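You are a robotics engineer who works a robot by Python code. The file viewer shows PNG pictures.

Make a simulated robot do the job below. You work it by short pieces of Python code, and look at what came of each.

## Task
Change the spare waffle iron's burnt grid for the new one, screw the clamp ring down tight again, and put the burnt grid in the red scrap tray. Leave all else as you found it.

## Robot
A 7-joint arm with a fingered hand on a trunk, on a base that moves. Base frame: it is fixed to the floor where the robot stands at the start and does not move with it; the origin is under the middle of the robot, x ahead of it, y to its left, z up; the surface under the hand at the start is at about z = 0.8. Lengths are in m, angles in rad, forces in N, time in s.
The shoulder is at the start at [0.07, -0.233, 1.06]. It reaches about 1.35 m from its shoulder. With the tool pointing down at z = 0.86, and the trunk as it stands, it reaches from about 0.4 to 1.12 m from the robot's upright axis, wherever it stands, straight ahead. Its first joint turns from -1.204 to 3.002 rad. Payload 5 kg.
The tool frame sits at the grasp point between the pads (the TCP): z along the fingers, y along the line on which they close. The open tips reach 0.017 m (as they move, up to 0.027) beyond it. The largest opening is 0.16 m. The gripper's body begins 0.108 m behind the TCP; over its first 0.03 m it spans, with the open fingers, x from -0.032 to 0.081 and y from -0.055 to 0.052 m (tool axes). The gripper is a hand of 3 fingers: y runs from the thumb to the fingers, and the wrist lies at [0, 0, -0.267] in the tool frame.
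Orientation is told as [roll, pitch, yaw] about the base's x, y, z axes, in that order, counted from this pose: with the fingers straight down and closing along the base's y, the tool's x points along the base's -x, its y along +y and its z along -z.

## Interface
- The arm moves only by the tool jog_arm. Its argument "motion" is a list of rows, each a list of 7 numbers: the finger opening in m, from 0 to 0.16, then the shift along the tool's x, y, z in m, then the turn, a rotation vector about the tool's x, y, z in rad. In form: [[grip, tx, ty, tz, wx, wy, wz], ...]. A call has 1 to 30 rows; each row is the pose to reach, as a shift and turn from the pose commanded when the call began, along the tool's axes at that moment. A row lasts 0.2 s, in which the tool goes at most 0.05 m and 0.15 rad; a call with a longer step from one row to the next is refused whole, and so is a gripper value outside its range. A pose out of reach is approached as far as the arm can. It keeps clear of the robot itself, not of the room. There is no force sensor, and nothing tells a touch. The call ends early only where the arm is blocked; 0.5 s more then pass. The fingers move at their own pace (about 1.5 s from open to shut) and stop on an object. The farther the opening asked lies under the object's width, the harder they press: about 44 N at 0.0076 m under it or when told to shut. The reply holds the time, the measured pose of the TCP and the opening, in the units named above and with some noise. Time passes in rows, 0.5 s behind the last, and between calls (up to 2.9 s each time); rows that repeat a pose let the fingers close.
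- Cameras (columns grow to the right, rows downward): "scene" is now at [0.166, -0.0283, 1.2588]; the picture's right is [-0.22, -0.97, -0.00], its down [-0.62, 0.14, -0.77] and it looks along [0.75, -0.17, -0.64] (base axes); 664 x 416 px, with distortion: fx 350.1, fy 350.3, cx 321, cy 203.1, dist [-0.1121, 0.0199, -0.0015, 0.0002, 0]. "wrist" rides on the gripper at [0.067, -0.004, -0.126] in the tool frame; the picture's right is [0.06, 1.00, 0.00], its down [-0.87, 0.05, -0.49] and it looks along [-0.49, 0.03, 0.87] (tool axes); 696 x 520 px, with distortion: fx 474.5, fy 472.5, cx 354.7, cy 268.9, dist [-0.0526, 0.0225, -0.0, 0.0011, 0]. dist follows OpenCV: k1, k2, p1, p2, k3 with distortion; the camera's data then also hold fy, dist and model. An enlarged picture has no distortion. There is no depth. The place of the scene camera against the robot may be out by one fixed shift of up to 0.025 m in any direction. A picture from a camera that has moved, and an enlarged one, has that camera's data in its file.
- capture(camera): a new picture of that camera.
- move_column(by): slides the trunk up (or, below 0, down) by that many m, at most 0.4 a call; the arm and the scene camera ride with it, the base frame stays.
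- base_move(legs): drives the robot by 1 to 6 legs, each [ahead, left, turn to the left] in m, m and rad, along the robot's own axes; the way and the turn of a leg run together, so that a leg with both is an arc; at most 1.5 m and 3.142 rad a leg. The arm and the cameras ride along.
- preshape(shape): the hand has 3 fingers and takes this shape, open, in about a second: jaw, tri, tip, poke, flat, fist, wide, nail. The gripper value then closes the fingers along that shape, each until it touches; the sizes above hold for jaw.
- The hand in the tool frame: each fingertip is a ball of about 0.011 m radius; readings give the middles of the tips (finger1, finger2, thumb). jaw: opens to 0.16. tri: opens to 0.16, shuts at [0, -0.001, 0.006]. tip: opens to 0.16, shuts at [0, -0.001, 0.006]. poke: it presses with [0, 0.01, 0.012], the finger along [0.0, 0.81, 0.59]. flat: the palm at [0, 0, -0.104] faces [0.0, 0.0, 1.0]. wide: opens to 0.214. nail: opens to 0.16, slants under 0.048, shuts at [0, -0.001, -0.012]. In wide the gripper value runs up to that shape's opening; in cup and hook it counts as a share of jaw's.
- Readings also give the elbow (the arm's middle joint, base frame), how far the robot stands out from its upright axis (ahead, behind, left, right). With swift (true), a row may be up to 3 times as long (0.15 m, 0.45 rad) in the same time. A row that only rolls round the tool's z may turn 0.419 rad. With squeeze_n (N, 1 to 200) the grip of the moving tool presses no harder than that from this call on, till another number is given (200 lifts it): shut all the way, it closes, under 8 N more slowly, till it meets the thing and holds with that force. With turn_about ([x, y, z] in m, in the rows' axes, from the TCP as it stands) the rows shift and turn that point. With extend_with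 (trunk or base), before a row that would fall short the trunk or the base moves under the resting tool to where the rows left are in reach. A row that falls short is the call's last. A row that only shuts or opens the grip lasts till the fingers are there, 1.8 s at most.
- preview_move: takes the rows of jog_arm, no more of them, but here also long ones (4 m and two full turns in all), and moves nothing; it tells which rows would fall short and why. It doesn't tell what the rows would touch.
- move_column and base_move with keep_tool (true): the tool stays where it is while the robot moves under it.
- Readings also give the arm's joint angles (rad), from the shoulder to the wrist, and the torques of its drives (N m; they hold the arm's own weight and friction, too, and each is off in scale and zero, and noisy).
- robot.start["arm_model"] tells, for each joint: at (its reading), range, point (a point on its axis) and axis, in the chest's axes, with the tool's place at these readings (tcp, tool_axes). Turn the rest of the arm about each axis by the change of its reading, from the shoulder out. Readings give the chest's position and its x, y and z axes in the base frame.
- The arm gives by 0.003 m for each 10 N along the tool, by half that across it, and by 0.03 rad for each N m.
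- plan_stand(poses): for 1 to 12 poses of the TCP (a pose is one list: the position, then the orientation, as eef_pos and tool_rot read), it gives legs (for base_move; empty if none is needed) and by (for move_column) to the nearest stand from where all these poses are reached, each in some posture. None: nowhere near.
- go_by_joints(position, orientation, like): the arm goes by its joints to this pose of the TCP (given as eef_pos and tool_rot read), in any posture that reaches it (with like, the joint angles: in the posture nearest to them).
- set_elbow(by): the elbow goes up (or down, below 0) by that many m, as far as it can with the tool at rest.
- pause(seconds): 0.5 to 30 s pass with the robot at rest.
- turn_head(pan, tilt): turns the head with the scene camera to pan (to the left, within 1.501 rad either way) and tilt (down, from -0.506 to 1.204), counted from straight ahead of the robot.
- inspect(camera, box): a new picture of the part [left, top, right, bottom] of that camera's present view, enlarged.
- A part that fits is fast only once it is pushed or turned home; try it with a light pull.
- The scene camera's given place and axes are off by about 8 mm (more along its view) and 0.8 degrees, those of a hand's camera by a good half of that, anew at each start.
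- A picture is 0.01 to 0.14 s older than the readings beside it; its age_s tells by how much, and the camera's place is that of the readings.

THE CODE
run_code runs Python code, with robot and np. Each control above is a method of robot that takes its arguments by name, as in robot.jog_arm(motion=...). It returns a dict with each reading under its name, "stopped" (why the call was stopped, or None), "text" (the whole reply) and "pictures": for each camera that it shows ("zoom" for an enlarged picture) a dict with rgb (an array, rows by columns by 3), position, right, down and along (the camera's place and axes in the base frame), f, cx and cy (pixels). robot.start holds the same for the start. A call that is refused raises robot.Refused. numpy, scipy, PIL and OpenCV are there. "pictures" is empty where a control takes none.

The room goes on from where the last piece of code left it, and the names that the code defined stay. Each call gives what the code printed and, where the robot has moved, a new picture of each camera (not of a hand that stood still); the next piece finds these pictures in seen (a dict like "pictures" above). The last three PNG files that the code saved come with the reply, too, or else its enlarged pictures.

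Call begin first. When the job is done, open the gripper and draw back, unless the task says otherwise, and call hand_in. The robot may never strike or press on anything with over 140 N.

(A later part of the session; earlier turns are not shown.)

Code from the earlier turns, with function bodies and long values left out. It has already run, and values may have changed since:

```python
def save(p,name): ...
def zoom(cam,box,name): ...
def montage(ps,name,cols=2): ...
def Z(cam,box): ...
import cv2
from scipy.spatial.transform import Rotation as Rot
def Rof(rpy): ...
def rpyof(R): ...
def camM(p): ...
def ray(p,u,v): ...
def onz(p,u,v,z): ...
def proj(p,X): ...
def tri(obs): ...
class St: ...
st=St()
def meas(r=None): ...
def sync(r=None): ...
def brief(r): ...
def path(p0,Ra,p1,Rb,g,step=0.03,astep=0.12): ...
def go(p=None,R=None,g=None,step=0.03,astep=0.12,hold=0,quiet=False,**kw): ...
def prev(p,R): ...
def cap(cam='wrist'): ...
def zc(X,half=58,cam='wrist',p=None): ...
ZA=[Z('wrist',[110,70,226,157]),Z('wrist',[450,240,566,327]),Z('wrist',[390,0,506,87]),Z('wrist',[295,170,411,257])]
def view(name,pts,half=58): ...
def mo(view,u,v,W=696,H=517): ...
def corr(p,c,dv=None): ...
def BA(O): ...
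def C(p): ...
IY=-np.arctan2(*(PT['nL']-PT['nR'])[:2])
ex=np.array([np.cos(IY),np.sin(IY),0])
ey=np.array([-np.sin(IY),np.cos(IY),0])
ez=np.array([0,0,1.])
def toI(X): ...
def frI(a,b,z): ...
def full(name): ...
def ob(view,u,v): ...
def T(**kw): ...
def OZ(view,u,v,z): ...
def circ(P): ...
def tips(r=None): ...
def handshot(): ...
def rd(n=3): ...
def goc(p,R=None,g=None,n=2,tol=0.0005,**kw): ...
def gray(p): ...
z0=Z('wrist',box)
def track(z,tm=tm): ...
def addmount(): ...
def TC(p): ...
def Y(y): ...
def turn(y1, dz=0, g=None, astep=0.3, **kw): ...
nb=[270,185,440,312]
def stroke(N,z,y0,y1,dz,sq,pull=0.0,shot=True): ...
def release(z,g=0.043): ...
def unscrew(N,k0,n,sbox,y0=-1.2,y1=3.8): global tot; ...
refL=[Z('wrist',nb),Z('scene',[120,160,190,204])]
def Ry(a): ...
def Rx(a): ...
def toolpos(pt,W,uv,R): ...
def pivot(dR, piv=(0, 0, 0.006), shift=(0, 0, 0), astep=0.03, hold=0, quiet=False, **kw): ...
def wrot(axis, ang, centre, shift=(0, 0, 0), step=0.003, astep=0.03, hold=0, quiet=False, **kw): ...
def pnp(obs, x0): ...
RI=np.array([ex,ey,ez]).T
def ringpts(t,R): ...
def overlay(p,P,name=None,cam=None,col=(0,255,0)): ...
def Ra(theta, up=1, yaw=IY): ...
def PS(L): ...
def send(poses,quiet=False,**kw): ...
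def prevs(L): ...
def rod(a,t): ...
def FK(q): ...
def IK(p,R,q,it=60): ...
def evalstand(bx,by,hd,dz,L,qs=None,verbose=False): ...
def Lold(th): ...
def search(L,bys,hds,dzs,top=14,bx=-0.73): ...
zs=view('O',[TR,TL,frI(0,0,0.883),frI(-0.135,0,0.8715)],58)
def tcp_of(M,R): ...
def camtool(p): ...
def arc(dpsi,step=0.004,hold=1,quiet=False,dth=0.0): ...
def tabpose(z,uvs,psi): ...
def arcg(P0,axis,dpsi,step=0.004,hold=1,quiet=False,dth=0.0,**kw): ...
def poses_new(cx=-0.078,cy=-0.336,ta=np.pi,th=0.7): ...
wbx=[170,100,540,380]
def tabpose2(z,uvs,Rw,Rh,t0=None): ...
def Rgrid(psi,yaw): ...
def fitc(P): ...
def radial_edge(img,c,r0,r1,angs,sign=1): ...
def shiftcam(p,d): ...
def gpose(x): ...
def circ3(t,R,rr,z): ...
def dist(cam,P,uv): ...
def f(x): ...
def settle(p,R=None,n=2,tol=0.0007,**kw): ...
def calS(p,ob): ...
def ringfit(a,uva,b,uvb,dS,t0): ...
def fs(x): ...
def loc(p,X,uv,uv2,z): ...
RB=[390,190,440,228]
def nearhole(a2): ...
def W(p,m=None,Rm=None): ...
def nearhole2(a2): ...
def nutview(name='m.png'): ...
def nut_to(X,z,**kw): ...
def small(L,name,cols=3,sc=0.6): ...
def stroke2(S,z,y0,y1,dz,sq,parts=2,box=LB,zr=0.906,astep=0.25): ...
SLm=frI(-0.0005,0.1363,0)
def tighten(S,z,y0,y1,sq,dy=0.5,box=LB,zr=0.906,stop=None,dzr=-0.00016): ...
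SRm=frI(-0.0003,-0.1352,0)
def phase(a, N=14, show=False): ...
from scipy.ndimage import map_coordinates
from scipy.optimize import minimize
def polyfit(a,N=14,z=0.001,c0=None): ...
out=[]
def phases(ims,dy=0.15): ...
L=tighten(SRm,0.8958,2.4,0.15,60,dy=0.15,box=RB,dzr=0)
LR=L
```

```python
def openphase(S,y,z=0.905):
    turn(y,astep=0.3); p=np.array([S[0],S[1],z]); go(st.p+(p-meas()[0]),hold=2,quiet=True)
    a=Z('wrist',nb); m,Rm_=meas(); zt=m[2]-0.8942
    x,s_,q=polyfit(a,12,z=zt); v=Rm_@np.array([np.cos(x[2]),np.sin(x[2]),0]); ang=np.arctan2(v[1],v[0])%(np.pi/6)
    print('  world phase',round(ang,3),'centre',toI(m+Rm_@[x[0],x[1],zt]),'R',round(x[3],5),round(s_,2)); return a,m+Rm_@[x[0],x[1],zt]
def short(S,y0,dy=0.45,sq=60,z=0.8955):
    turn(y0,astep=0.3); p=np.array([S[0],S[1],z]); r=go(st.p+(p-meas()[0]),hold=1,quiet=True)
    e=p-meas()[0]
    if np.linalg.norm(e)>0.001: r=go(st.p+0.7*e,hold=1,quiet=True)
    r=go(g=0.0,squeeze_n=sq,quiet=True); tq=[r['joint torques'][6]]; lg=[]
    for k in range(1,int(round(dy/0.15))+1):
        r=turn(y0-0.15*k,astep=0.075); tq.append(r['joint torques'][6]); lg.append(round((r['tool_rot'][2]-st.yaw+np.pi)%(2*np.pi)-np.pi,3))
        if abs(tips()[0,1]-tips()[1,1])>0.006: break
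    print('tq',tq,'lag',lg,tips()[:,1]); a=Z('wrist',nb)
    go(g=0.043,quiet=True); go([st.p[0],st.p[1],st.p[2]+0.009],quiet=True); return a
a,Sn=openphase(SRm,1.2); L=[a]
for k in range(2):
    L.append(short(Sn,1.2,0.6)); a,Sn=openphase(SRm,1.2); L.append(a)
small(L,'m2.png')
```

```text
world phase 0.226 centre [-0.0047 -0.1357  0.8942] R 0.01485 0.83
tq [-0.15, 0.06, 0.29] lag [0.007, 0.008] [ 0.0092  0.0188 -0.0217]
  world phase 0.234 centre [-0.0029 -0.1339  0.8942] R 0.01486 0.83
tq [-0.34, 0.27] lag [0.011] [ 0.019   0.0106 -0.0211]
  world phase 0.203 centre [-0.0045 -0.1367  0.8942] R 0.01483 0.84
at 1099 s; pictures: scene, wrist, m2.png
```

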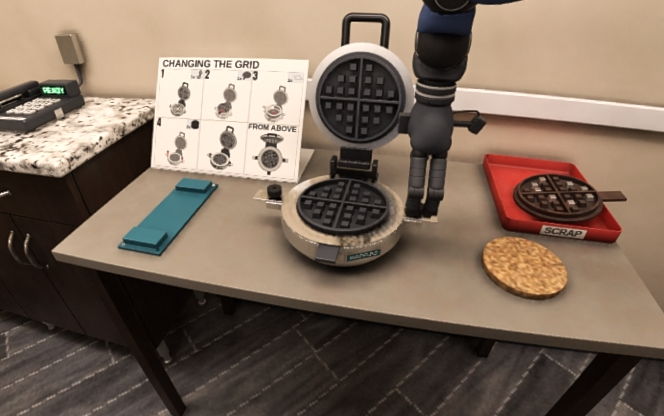

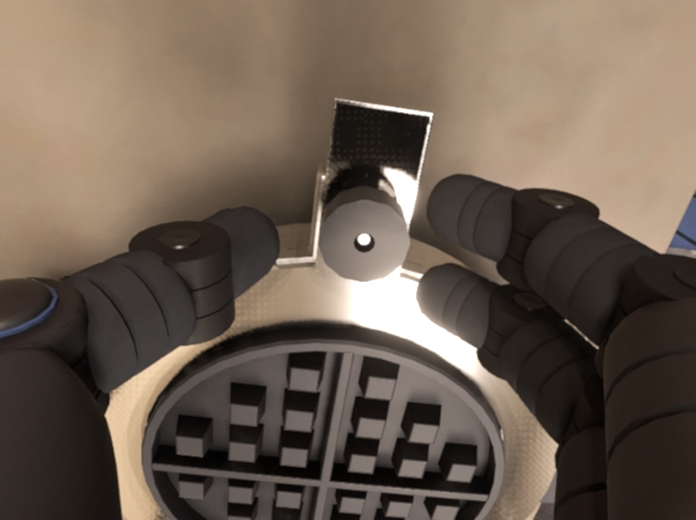

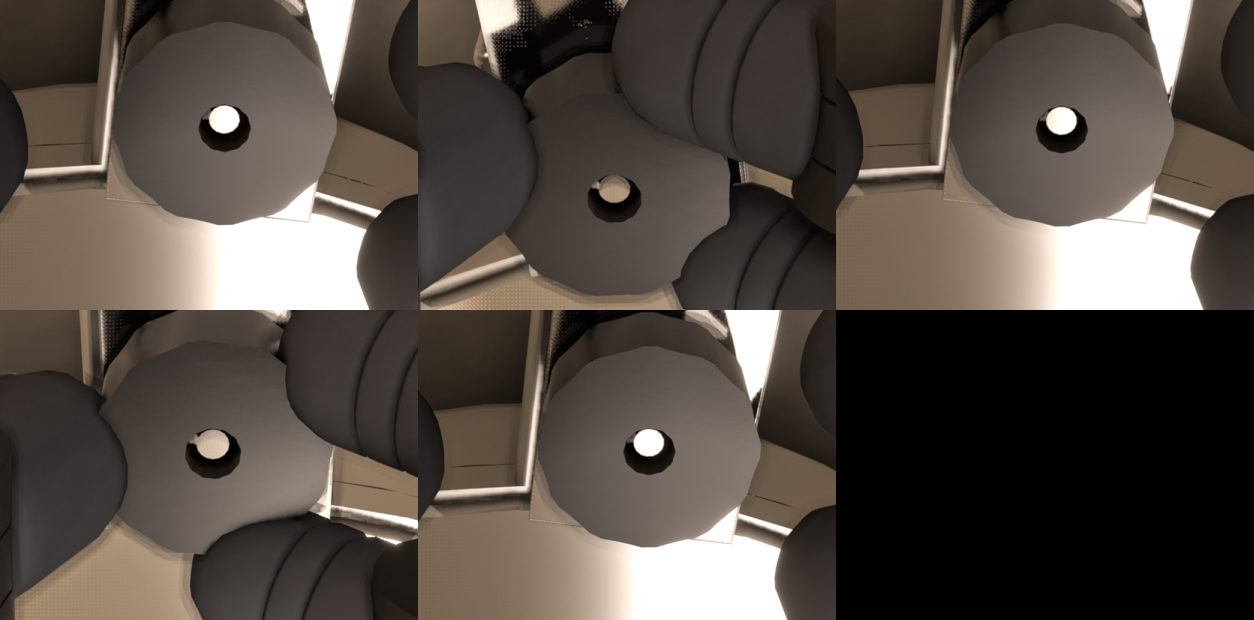

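```python
go(st.p+0.04*ez,step=0.015,quiet=True)
go(frI(-0.002,0.136,0.945),step=0.03,quiet=True)
a,Sn=openphase(SLm,2.0,z=0.908); a,Sn2=openphase(Sn,2.0,z=0.905)
def tighten2(S,y0,y1,sq=44,z=0.8956,ox=0.001,oy=0.0007,tmax=0.55):
    turn(y0,astep=0.3); p=np.array([S[0],S[1],z])-Y(y0)@np.array([ox,oy,0]); r=go(st.p+(p-meas()[0]),hold=1,quiet=True)
    e=p-meas()[0]
    if np.linalg.norm(e)>0.0012: r=go(st.p+0.7*e,hold=1,quiet=True)
    r=go(g=0.0,squeeze_n=sq,quiet=True); ims=[Z('wrist',nb)]; print('start',toI(meas()[0]),r['opening'],r['joint torques'][6])
    y=y0; hi=0
    while y>y1+1e-6:
        y-=0.15; r=turn(y,astep=0.075); lag=(r['tool_rot'][2]-y+np.pi)%(2*np.pi)-np.pi
        print(round(y,2),'lag',round(lag,3),'tq',r['joint torques'][6],tips()[:,1]); ims.append(Z('wrist',nb))
        if abs(tips()[0,1]-tips()[1,1])>0.007: break
        hi+= r['joint torques'][6]>tmax
        if hi>=2: break
    go(g=0.043,quiet=True); go([st.p[0],st.p[1],st.p[2]+0.009],quiet=True)
    return ims
L=tighten2((Sn+Sn2)/2,2.0,0.2); phases(L)
small(L,'m2.png',cols=5,sc=0.38)
```

```text
world phase 0.451 centre [0.0007 0.1364 0.8942] R 0.01482 0.85
  world phase 0.455 centre [-0.0002  0.1362  0.8942] R 0.01481 0.85
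start [-0.0005  0.1378  0.895 ] 0.0169 -0.14
1.85 lag 0.014 tq 0.25 [ 0.0143  0.0136 -0.022 ]
1.7 lag 0.022 tq 0.51 [ 0.0143  0.0139 -0.022 ]
1.55 lag 0.026 tq 0.58 [ 0.0143  0.0139 -0.022 ]
1.4 lag 0.025 tq 0.57 [ 0.0143  0.0139 -0.022 ]
phase [0.475 0.348 0.279 0.29  0.277]
slip [-0.126 -0.069  0.01  -0.012]
nut turn [0.024 0.081 0.16  0.138] sum 0.402
at 1113 s; pictures: scene, wrist, m2.png
```

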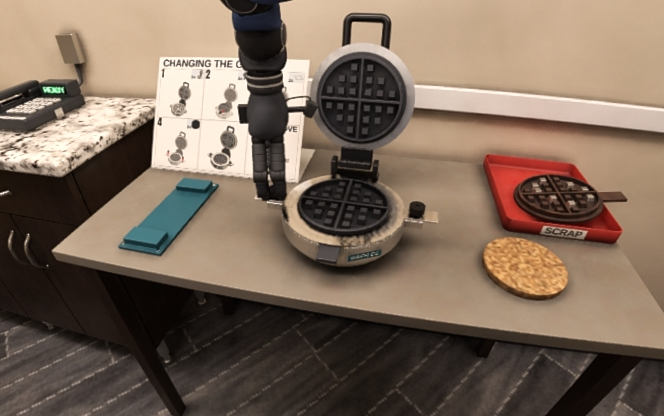

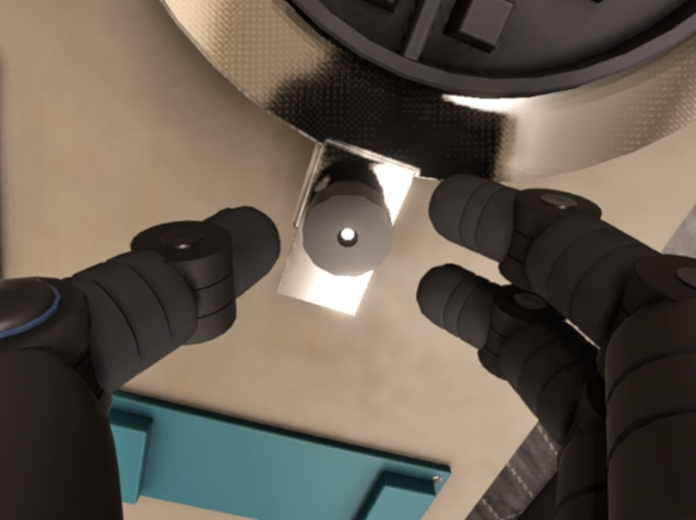

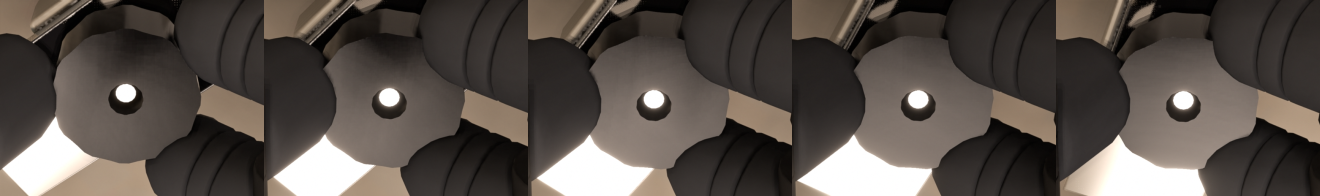

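```python
import os,glob
names=[]
for k,v in list(globals().items()):
    if isinstance(v,dict) and 'rgb' in v: names.append((k,v['rgb'].shape[:2],round(v['f']),toI(np.array(v['position'])).round(3).tolist()))
    elif isinstance(v,(list,tuple)) and len(v) and isinstance(v[0],dict) and 'rgb' in v[0]: names.append((k,'list',len(v)))
for n in names: print(n)
print(os.getcwd(),sorted(glob.glob('*.png'),key=os.path.getmtime))
```

```text
('S0', (416, 664), 350, [-0.446, -0.273, 1.259])
('W0', (520, 696), 474, [-0.041, -0.048, 1.113])
('ZA', 'list', 4)
('zs', 'list', 4)
('pa', (520, 696), 474, [-0.118, -0.062, 1.206])
('a', (517, 696), 1918, [0.055, 0.097, 1.033])
('b', (415, 664), 3772, [-0.556, -0.085, 1.28])
('ims', 'list', 3)
('z0', (517, 696), 2311, [-0.065, -0.14, 1.062])
('s', (416, 664), 350, [-0.556, -0.235, 1.281])
('pD', (520, 696), 474, [-0.279, -0.022, 1.127])
('sc', 'list', 3)
('refL', 'list', 2)
('pt', (517, 696), 1044, [-0.548, -0.291, -0.125])
('s1', (415, 664), 1062, [-0.446, -0.274, 1.258])
('c', (517, 696), 864, [-0.223, -0.067, 0.954])
('ca', (517, 696), 2975, [-0.067, -0.129, 1.031])
('ROOM', 'list', 4)
('pF', (520, 696), 474, [0.024, -0.064, 1.247])
('pw', (520, 696), 474, [0.04, -0.376, 1.263])
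('L', 'list', 5)
('w', (520, 696), 474, [-0.065, 0.129, 1.068])
('e', (517, 696), 864, [0.264, -0.754, 0.938])
('wl', (520, 696), 474, [-0.024, -0.79, 0.865])
('al', (517, 696), 1214, [-0.024, -0.79, 0.865])
('wl2', (520, 696), 474, [0.096, -0.786, 0.836])
('al2', (517, 696), 941, [0.096, -0.786, 0.836])
('wn1', (520, 696), 474, [-0.145, -0.5, 1.03])
('an1', (517, 696), 1475, [-0.145, -0.5, 1.03])
('wn2', (520, 696), 474, [-0.045, -0.686, 0.987])
('an2', (517, 696), 1477, [-0.045, -0.686, 0.987])
('wn3', (520, 696), 474, [0.015, -0.767, 0.89])
('an3', (517, 696), 1472, [0.015, -0.767, 0.89])
('c2', (415, 664), 3772, [-0.557, -0.084, 1.281])
('c3', (517, 696), 707, [-0.078, 0.251, 0.955])
('bq', (415, 664), 1095, [-0.547, -0.228, 1.262])
('b1', (415, 664), 3772, [-0.557, -0.084, 1.28])
('c1', (415, 664), 3772, [-0.556, -0.084, 1.281])
('a2', (517, 696), 707, [-0.065, -0.121, 1.034])
('wg', (520, 696), 474, [-0.096, -0.005, 1.128])
('ag', (517, 696), 667, [-0.096, -0.005, 1.128])
('wr1', (520, 696), 474, [-0.097, 0.331, 1.104])
('wr2', (520, 696), 474, [-0.078, 0.249, 1.014])
('ar2', (517, 696), 826, [-0.078, 0.249, 1.014])
('a1', (517, 696), 1918, [-0.068, -0.142, 1.035])
('bl', (415, 664), 2890, [-0.556, -0.084, 1.281])
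('br', (415, 664), 2819, [-0.556, -0.084, 1.281])
('b_hi', (415, 664), 1200, [-0.556, -0.084, 1.281])
('bl_hi', (415, 664), 2890, [-0.556, -0.084, 1.281])
('b2', (415, 664), 3810, [-0.557, -0.084, 1.281])
('f2', (415, 664), 3004, [-0.556, -0.084, 1.281])
('a0', (517, 696), 1918, [0.123, -0.23, 0.948])
('LR', 'list', 17)
/workdir/runs/start0 ['c.png', 'a.png', 'b.png', 'm.png', 'm2.png']
at 1113 s; pictures: none, as the robot has not moved
```

```python
for nm,p in [('z0',z0)]+[('refL%d'%i,p) for i,p in enumerate(refL)]+[('zs%d'%i,p) for i,p in enumerate(zs)]+[('ZA%d'%i,p) for i,p in enumerate(ZA)]:
    print(nm,p['rgb'].shape,round(p['f']),toI(np.array(p['position'])),(RI.T@np.array(p['along'])).round(3),p['cx'],p['cy'])
small([z0]+list(refL)+list(zs)+list(ZA),'m2.png',cols=4,sc=0.48)
```

```text
z0 (517, 696, 3) 2311 [-0.0652 -0.1397  1.0618] [ 0.495  0.03  -0.868] 361.6 633.9
refL0 (517, 696, 3) 1918 [-0.0672  0.1295  1.0228] [ 0.489  0.033 -0.871] 347.0 341.8
refL1 (415, 664, 3) 3059 [-0.4463 -0.2715  1.2592] [ 0.757  0.155 -0.635] 1827.4 397.3
zs0 (517, 696, 3) 2682 [-0.0967 -0.0859  1.1247] [-0.031  0.486 -0.873] 1760.3 1571.6
zs1 (517, 696, 3) 2734 [-0.0967 -0.0859  1.1247] [-0.031  0.486 -0.873] 1333.2 -401.6
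zs2 (517, 696, 3) 2742 [-0.0967 -0.0859  1.1247] [-0.031  0.486 -0.873] 1477.4 790.7
zs3 (517, 696, 3) 2785 [-0.0967 -0.0859  1.1247] [-0.031  0.486 -0.873] 4.0 752.3
ZA0 (517, 696, 3) 2706 [-0.1181 -0.0636  1.2081] [ 0.432  0.231 -0.872] 1430.7 1162.7
ZA1 (517, 696, 3) 2785 [-0.1181 -0.0636  1.2081] [ 0.432  0.231 -0.872] -558.0 171.7
ZA2 (517, 696, 3) 2698 [-0.1181 -0.0636  1.2081] [ 0.432  0.231 -0.872] -190.5 1563.3
ZA3 (517, 696, 3) 2799 [-0.1181 -0.0636  1.2081] [ 0.432  0.231 -0.872] 358.1 587.6
at 1113 s; pictures: m2.png
```

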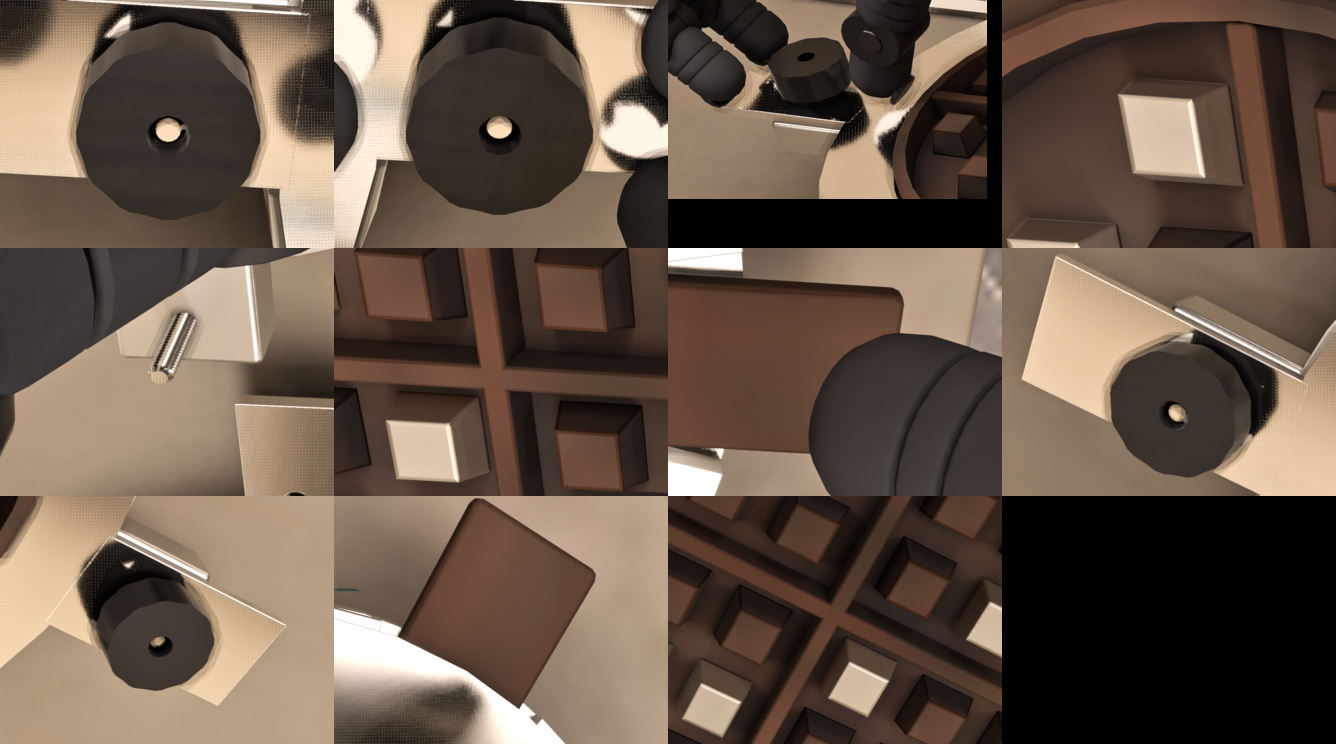

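```python
turn(IY,astep=0.3)
r=settle(frI(0.0,0.136,0.8962),step=0.004)
nL=Z('wrist',nb); print(toI(np.array(nL['position'])))
def crop(p,c,h=70,s=4):
    u_,v_=map(int,c); im=p['rgb'][v_-h:v_+h,u_-h:u_+h]
    return cv2.resize((255*(im/255.)**0.6).astype(np.uint8),None,fx=s,fy=s,interpolation=cv2.INTER_CUBIC)
def holec(p,z):
    x,s_,q=polyfit(p,12,z=z); return x,proj(TC(p),np.array([x[0],x[1],z]))[0]
x0,h0=holec(refL[0],0.001); x1,h1=holec(nL,0.001); print(x0,h0,x1,h1)
montage([crop(refL[0],h0),crop(nL,h1)],'m.png')
go(st.p+0.01*ez,quiet=True)
```

```text
settled [0.0003 0.1358 0.896 ] target [0.     0.136  0.8962] [-0.003, 0.002, -0.425]
[-0.0651  0.1331  1.0226]
[0.     0.0012 0.4806 0.0147] [344.575  282.1668] [0.001  0.0009 0.4718 0.0147] [341.0325 270.3225]
at 1118 s; pictures: scene, wrist, m.png
```

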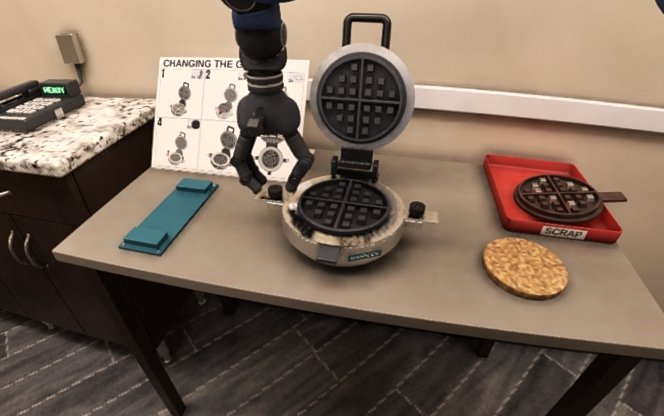

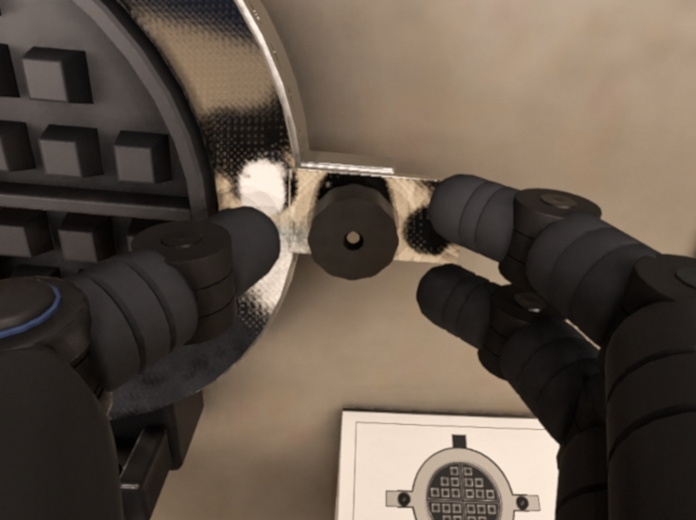

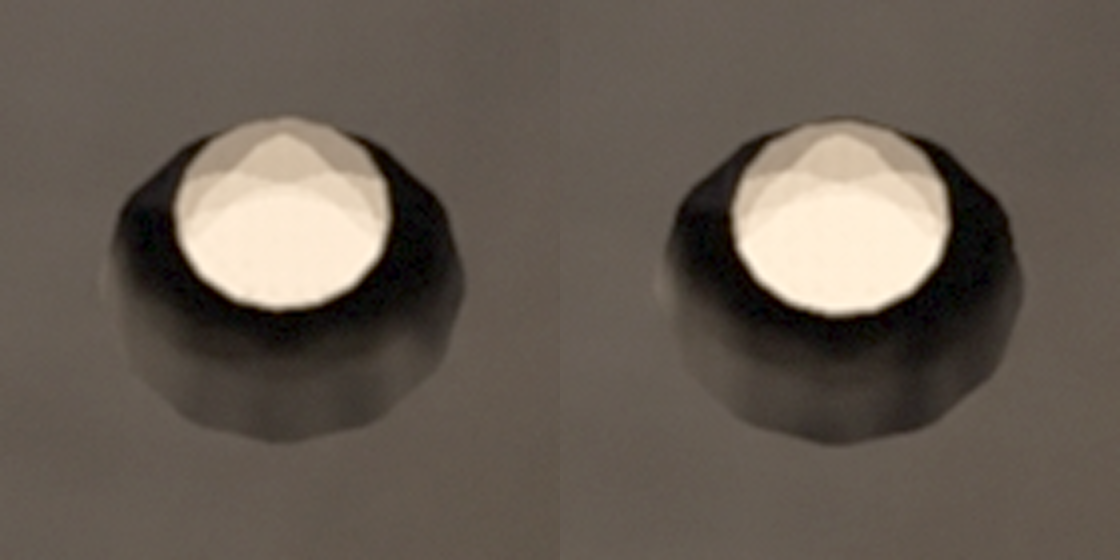

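```python
go(st.p+0.035*ez,step=0.015,quiet=True)
r=settle(frI(-0.002,-0.136,0.9355),step=0.03)
nR=Z('wrist',[280,139,423,245]); print(toI(np.array(nR['position'])),nR['f'])
def holec2(p,z,c0):
    # local search of the hole centre from the outer 12-gon
    x,s_,q=polyfit(p,12,z=z); return x,proj(TC(p),np.array([x[0],x[1],z]))[0]
x0,h0=holec2(z0,0.0405,None); x1,h1=holec2(nR,0.0405,None); print(x0,h0,x1,h1)
montage([crop(z0,h0),crop(nR,h1),z0,nR],'m.png')
```

```text
settled [-0.0028 -0.1343  0.9357] target [-0.002  -0.136   0.9355] [-0.003, 0.002, -0.425]
[-0.0693 -0.1398  1.0607] 2290.3
[0.0032 0.0005 0.4448 0.0147] [350.1956 284.078 ] [0.0017 0.0001 0.4092 0.0148] [346.8228 303.9582]
at 1123 s; pictures: scene, wrist, m.png
```

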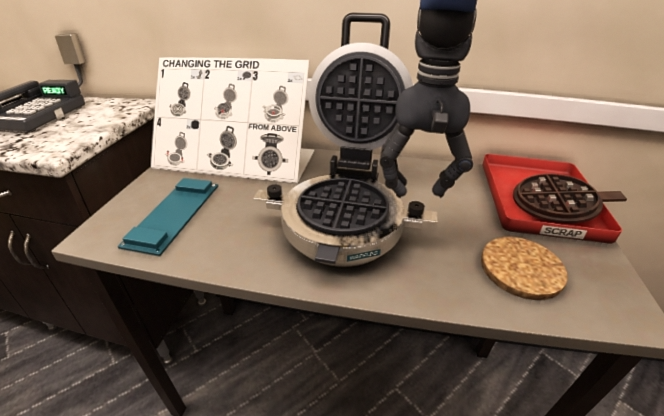

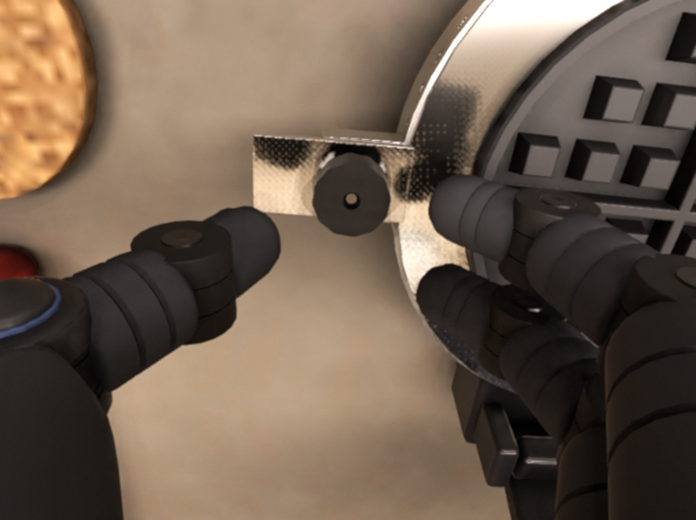

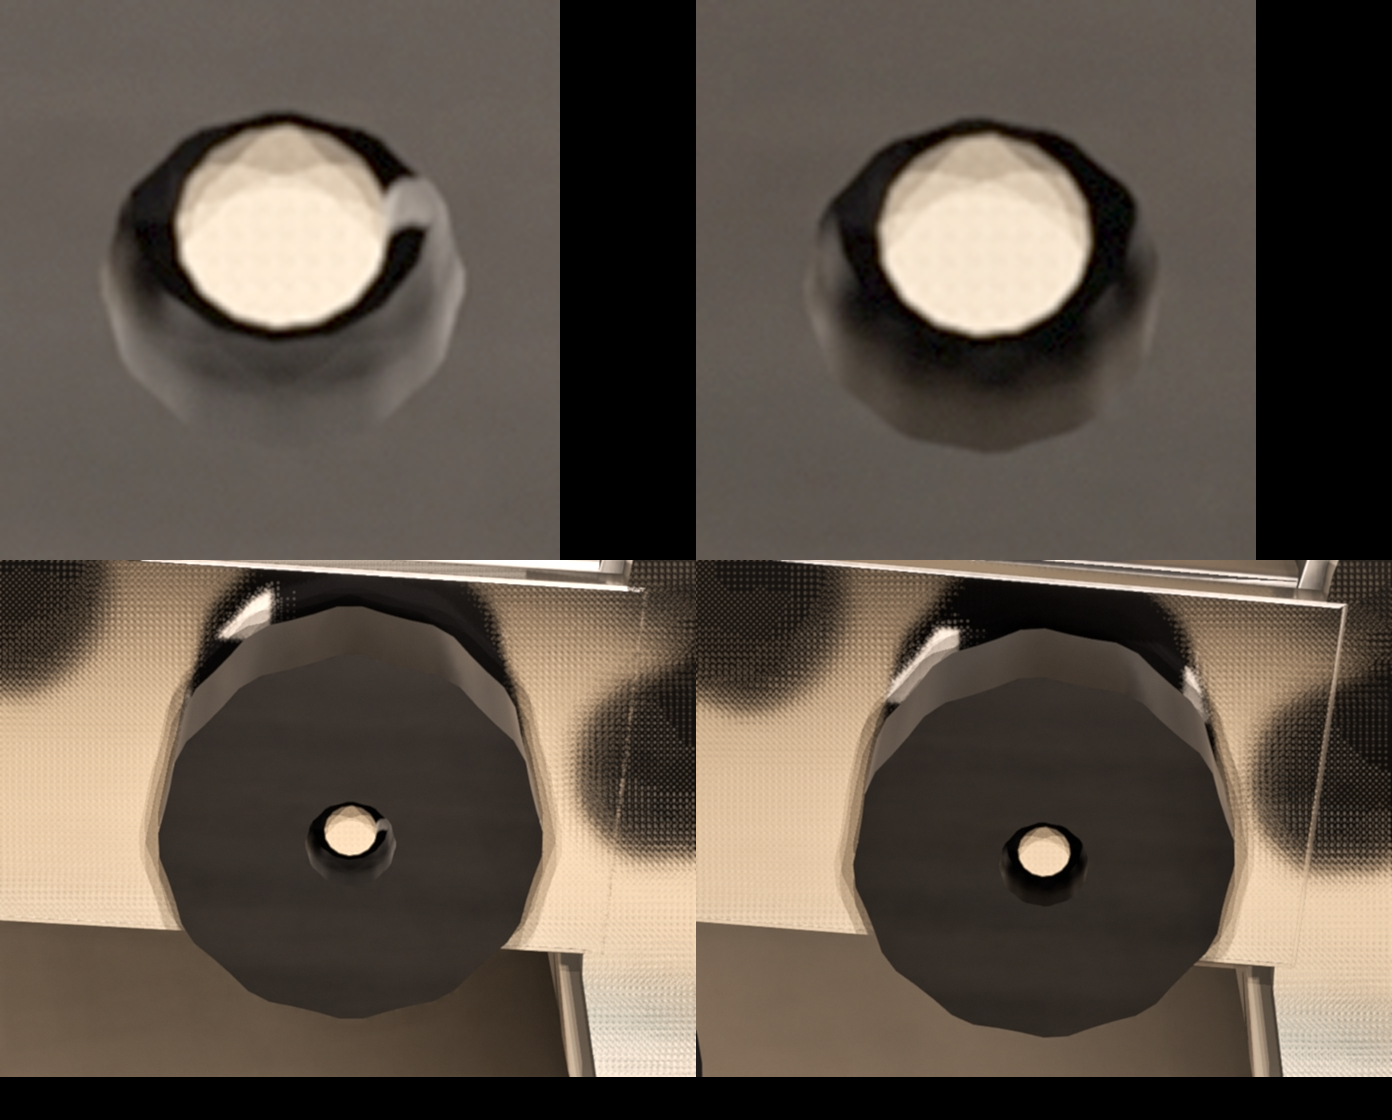

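```python
def Rtab(h,psi):
    # top-down width grip; h: heading (tab -> far edge) in the iron frame, psi: tab raised
    return Rot.from_euler('z',IY+h).as_matrix()@Rot.from_euler('y',psi).as_matrix()@Y(0)
Rb=Rtab(np.pi/2,0.165)
print(prevs([(frI(0.05,-0.35,0.97),Y(IY+0.5)),(frI(0.195,-0.58,0.93),Rb),(frI(0.195,-0.598,0.847),Rb),(frI(0.13,-0.54,0.86),Rtab(np.pi/4,0.23)),(frI(0.125,-0.45,0.86),Rtab(0,0.23)),(frI(0.122,-0.45,0.822),Rtab(0,0.06))]))
go(frI(0.05,-0.35,0.97),Y(IY+0.5),g=0.07,step=0.03,astep=0.12)
r=go(frI(0.195,-0.588,0.905),Rb,step=0.025,astep=0.12,hold=2)
wb1=cap(); ab1=Z('wrist',[230,90,480,277]); sb=[490,140,650,240]; montage([ab1,Z('scene',sb)],'m.png')
```

```text
every row is in reach
fingertips at the last pose, as now bent (base frame): [[0.61, -0.386, 0.82], [0.637, -0.398, 0.818], [0.596, -0.451, 0.821]]
t 1125.3 pos [ 0.5844 -0.2983  0.9743] rot [-0.004 -0.004  0.075] open 0.0699 stop None err [-1.2  5.4  4.3] q [ 2.48   0.813 -2.327  1.866 -1.381  0.532  0.586]
t 1128.6 pos [ 0.6204 -0.5763  0.9079] rot [0.001 0.167 1.146] open 0.0699 stop None err [1.3 4.1 2.9] q [ 2.342  0.805 -2.56   1.375 -1.407  0.419 -1.016]
at 1129 s; pictures: scene, wrist, m.png
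```

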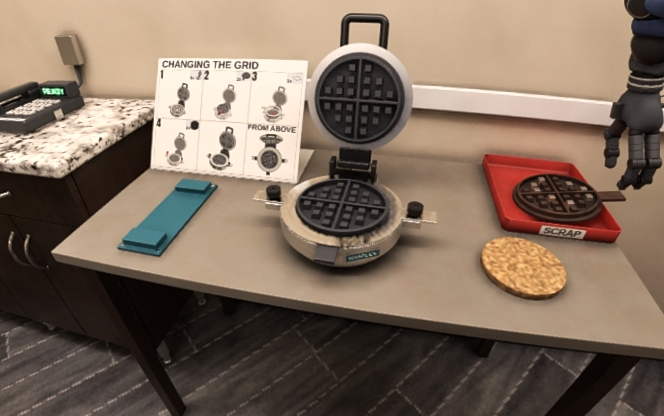

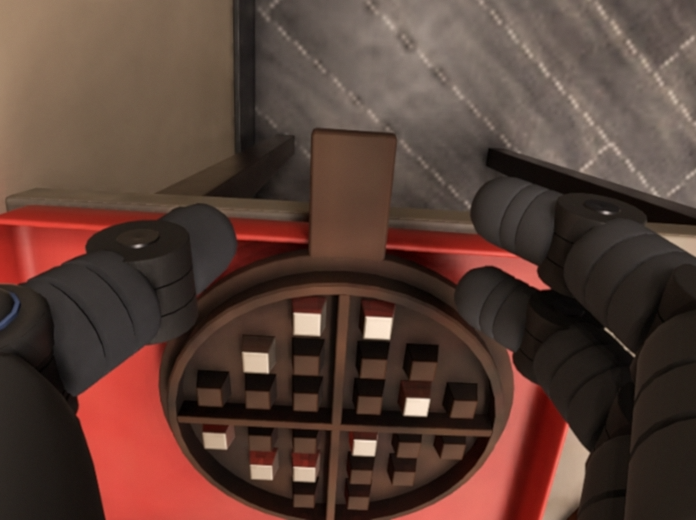

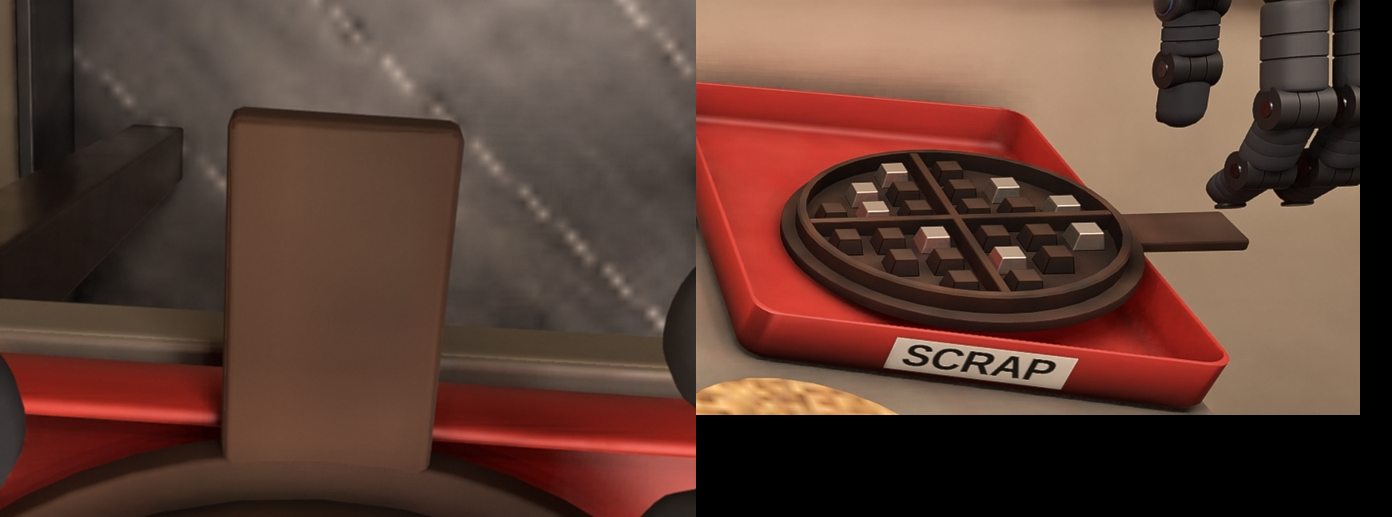

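```python
ca=W(ab1)
P=[toI(onz(ca,u_,v_,z_)) for u_,v_,z_ in [(229,120,0.8505),(464,133,0.8505),(221,455,0.8415),(431,468,0.8415)]]
for p in P: print(p)
e2=(P[0]+P[1])/2; r2=(P[2]+P[3])/2; u2=(e2-r2)[:2]; u2/=np.linalg.norm(u2); print(e2,r2,np.linalg.norm(P[0]-P[1]),np.degrees(np.arctan2(u2[1],u2[0])),toI(onz(W(wb1),335,428,0.8375)))
print('right wall',toI(onz(ca,100,418,0.836)),toI(onz(ca,600,447,0.836)),'front wall',toI(onz(W(wb1),567,425,0.836)),toI(onz(W(wb1),545,515,0.836)))
hb_=np.arctan2(-u2[1],-u2[0]); Rb=Rtab(hb_,0.165)
Gm=frI(*(e2[:2]-0.0205*u2),0.8505-0.0034-0.0032)  # tab mid-plane at the grip
pt_=Gm-Rb@np.array([0,0,0.0048])
r=go(st.p+(pt_+0.02*ez-meas()[0]),Rb,g=0.052,step=0.012,hold=1)
r=go(st.p+(pt_-meas()[0]),step=0.005,hold=2); print(toI(pt_),toI(meas()[0]))
a=Z('wrist',wbx); b=Z('scene',sb); montage([a,b],'m.png')
```

```text
[ 0.2112 -0.6148  0.8505]
[ 0.1775 -0.6151  0.8505]
[ 0.2115 -0.5615  0.8415]
[ 0.177  -0.5613  0.8415]
[ 0.1943 -0.615   0.8505] [ 0.1942 -0.5614  0.8415] 0.033699277086098 -89.87931125631937 [ 0.195  -0.4647  0.8375]
right wall [ 0.232 -0.565  0.836] [ 0.1484 -0.5648  0.836 ] front wall [ 0.0708 -0.4711  0.836 ] [ 0.0692 -0.4065  0.836 ]
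t 1130.0 pos [ 0.617  -0.5858  0.868 ] rot [-0.001  0.167  1.146] open 0.0507 stop None err [2.2 3.5 2.3] q [ 2.299  0.833 -2.553  1.386 -1.368  0.382 -1.002]
t 1131.3 pos [ 0.6136 -0.5853  0.8502] rot [0.001 0.167 1.146] open 0.0518 stop None err [-0.3  3.5  3.8] q [ 2.281  0.846 -2.548  1.405 -1.351  0.361 -0.984]
[ 0.1943 -0.5937  0.8486] [ 0.192  -0.5948  0.8502]
at 1131 s; pictures: scene, wrist, m.png
```

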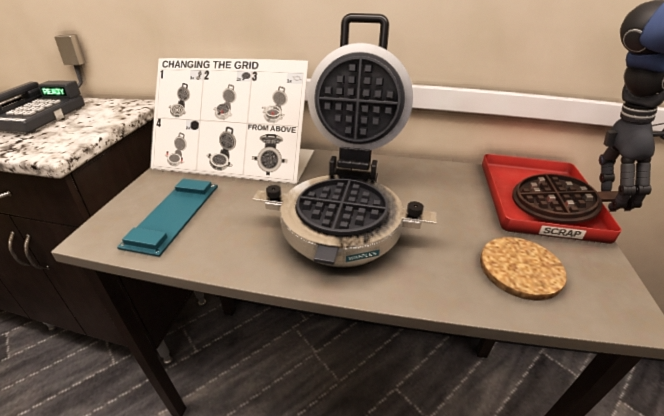

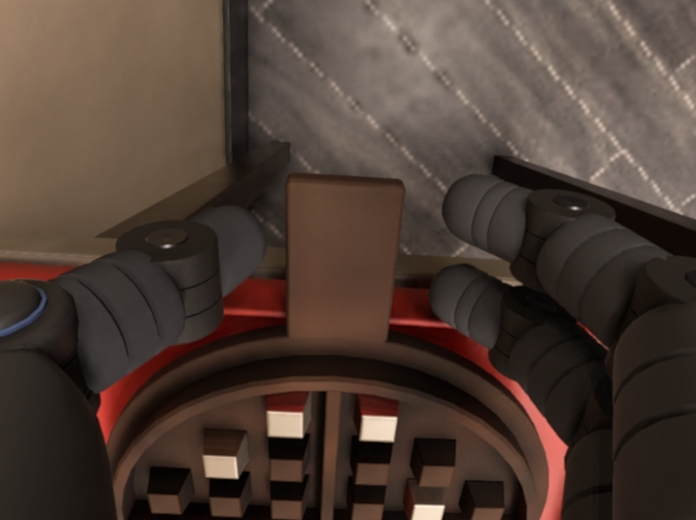

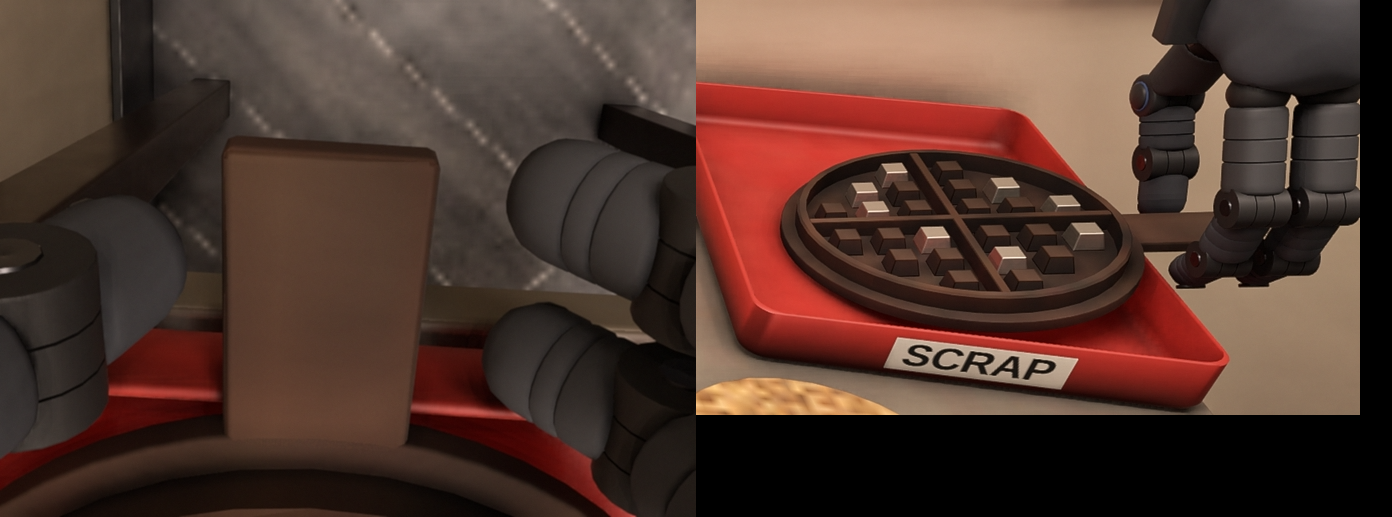

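```python
ct=TC(a)
def tabz(uv):
    for z_ in (-0.003,0,0.003):
        P=[onz(ct,u_,v_,z_) for u_,v_ in uv]
        print(z_,'w_end',round(np.linalg.norm(P[0]-P[1]),4),'w_root',round(np.linalg.norm(P[2]-P[3]),4),'len',round(np.linalg.norm((P[0]+P[1]-P[2]-P[3])/2),4),'end',((P[0]+P[1])/2).round(4))
tabz([(250,168),(464,179),(247,450),(430,460)]); print()
tabz([(222,151),(440,163),(223,432),(408,443)])
```

```text
-0.003 w_end 0.032 w_root 0.033 len 0.0533 end [ 0.021   0.0015 -0.003 ]
0 w_end 0.0328 w_root 0.0338 len 0.0546 end [0.0199 0.0016 0.    ]
0.003 w_end 0.0336 w_root 0.0346 len 0.0559 end [0.0188 0.0017 0.003 ]

-0.003 w_end 0.0323 w_root 0.0329 len 0.0519 end [ 0.0233 -0.0025 -0.003 ]
0 w_end 0.0331 w_root 0.0337 len 0.0532 end [ 0.0223 -0.0025  0.    ]
0.003 w_end 0.0339 w_root 0.0345 len 0.0545 end [ 0.0213 -0.0025  0.003 ]
at 1131 s; pictures: none, as the robot has not moved
```

```python
r=go(st.p+0.003*ex+0.0008*ez,hold=2,quiet=True)
r=go(g=0.0,squeeze_n=8); r=go(g=0.0,squeeze_n=20,hold=1); print(tips())
a1=Z('wrist',wbx)
F0=frI(0.195,-0.378,0.804)
r=wrot(-ex,0.07,F0,step=0.002,astep=0.02,hold=1); print(toI(meas()[0]))
r=go(st.p+0.018*ey,step=0.003,hold=1); print(tips())
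a=Z('wrist',wbx); sb=[470,130,650,250]; b=Z('scene',sb); montage([a1,a,b],'m.png'); print(toI(meas()[0]))
```

```text
t 1134.1 pos [ 0.6174 -0.5871  0.8497] rot [0.001 0.167 1.146] open 0.0306 stop None err [0.8 2.9 2.5] q [ 2.276  0.841 -2.548  1.393 -1.351  0.367 -0.99 ]
t 1134.7 pos [ 0.6175 -0.5872  0.8496] rot [0.001 0.167 1.146] open 0.0296 stop None err [0.9 2.8 2.4] q [ 2.276  0.841 -2.546  1.393 -1.351  0.367 -0.99 ]
[[ 0.0142  0.0253  0.0068]
 [-0.0151  0.0251  0.0064]
 [-0.0002 -0.0253  0.0035]]
t 1136.7 pos [ 0.6182 -0.5844  0.8662] rot [-0.004  0.24   1.145] open 0.0295 stop None err [0.1 2.4 3.8] q [ 2.29   0.808 -2.555  1.408 -1.384  0.332 -0.969]
[ 0.1959 -0.592   0.8662]
t 1138.4 pos [ 0.6259 -0.5681  0.8691] rot [-0.004  0.24   1.145] open 0.0295 stop None err [0.4 2.3 6.7] q [ 2.283  0.794 -2.538  1.419 -1.389  0.333 -0.944]
[[ 0.0142  0.0253  0.0068]
 [-0.0151  0.0251  0.0064]
 [-0.0002 -0.0253  0.0035]]
[ 0.1961 -0.574   0.8691]
at 1138 s; pictures: scene, wrist, m.png
```

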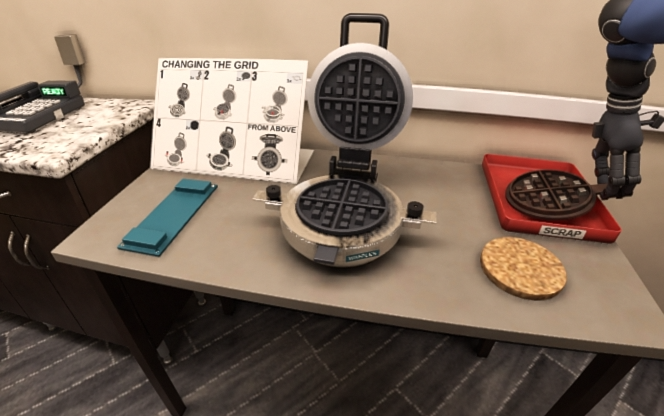

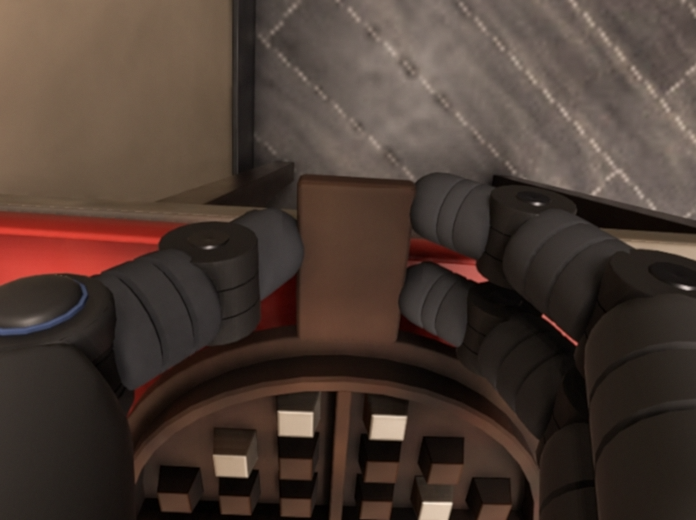

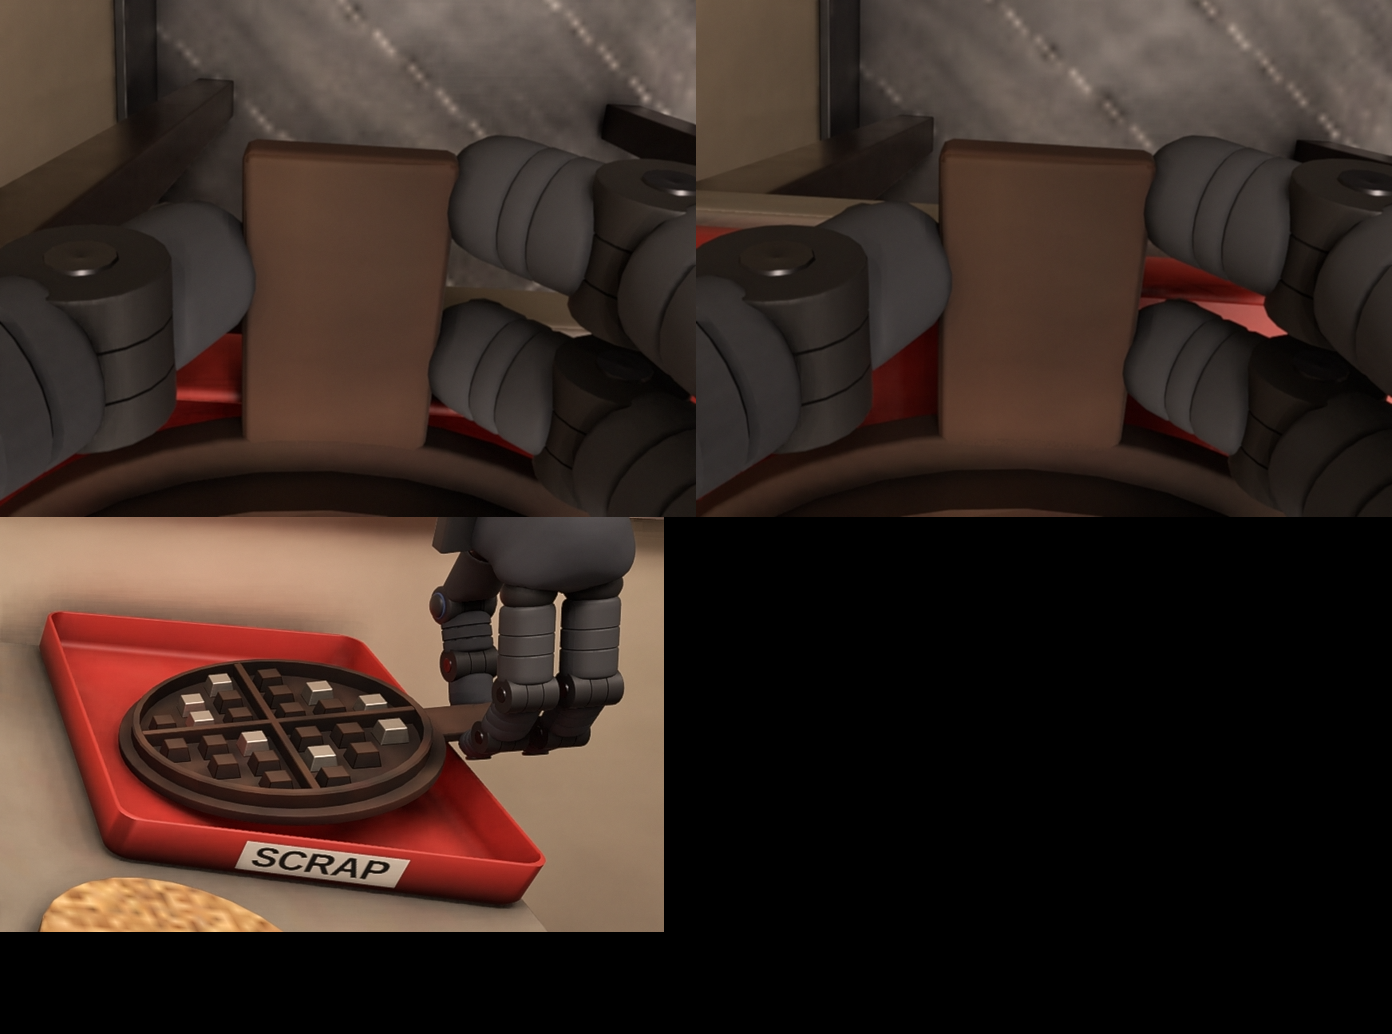

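```python
off_=st.p-meas()[0]
Cc=frI(0.196,-0.452,0.83)+off_
r=wrot(ez,-np.pi/4,Cc,shift=0.022*ex+0.002*ey,step=0.004,astep=0.04,hold=1); print(tips(),toI(meas()[0]))
a=Z('wrist',wbx); b=Z('scene',sb); montage([a,b],'m.png')
```

```text
t 1142.8 pos [ 0.5822 -0.5057  0.8677] rot [0.    0.233 0.373] open 0.0294 stop None err [-0.4  3.8  5.3] q [ 2.306  0.778 -2.555  1.484 -1.463  0.503 -0.161]
[[ 0.0147  0.0237  0.0066]
 [-0.0153  0.0264  0.007 ]
 [ 0.0006 -0.0253  0.0038]] [ 0.1305 -0.5353  0.8677]
at 1143 s; pictures: scene, wrist, m.png
```

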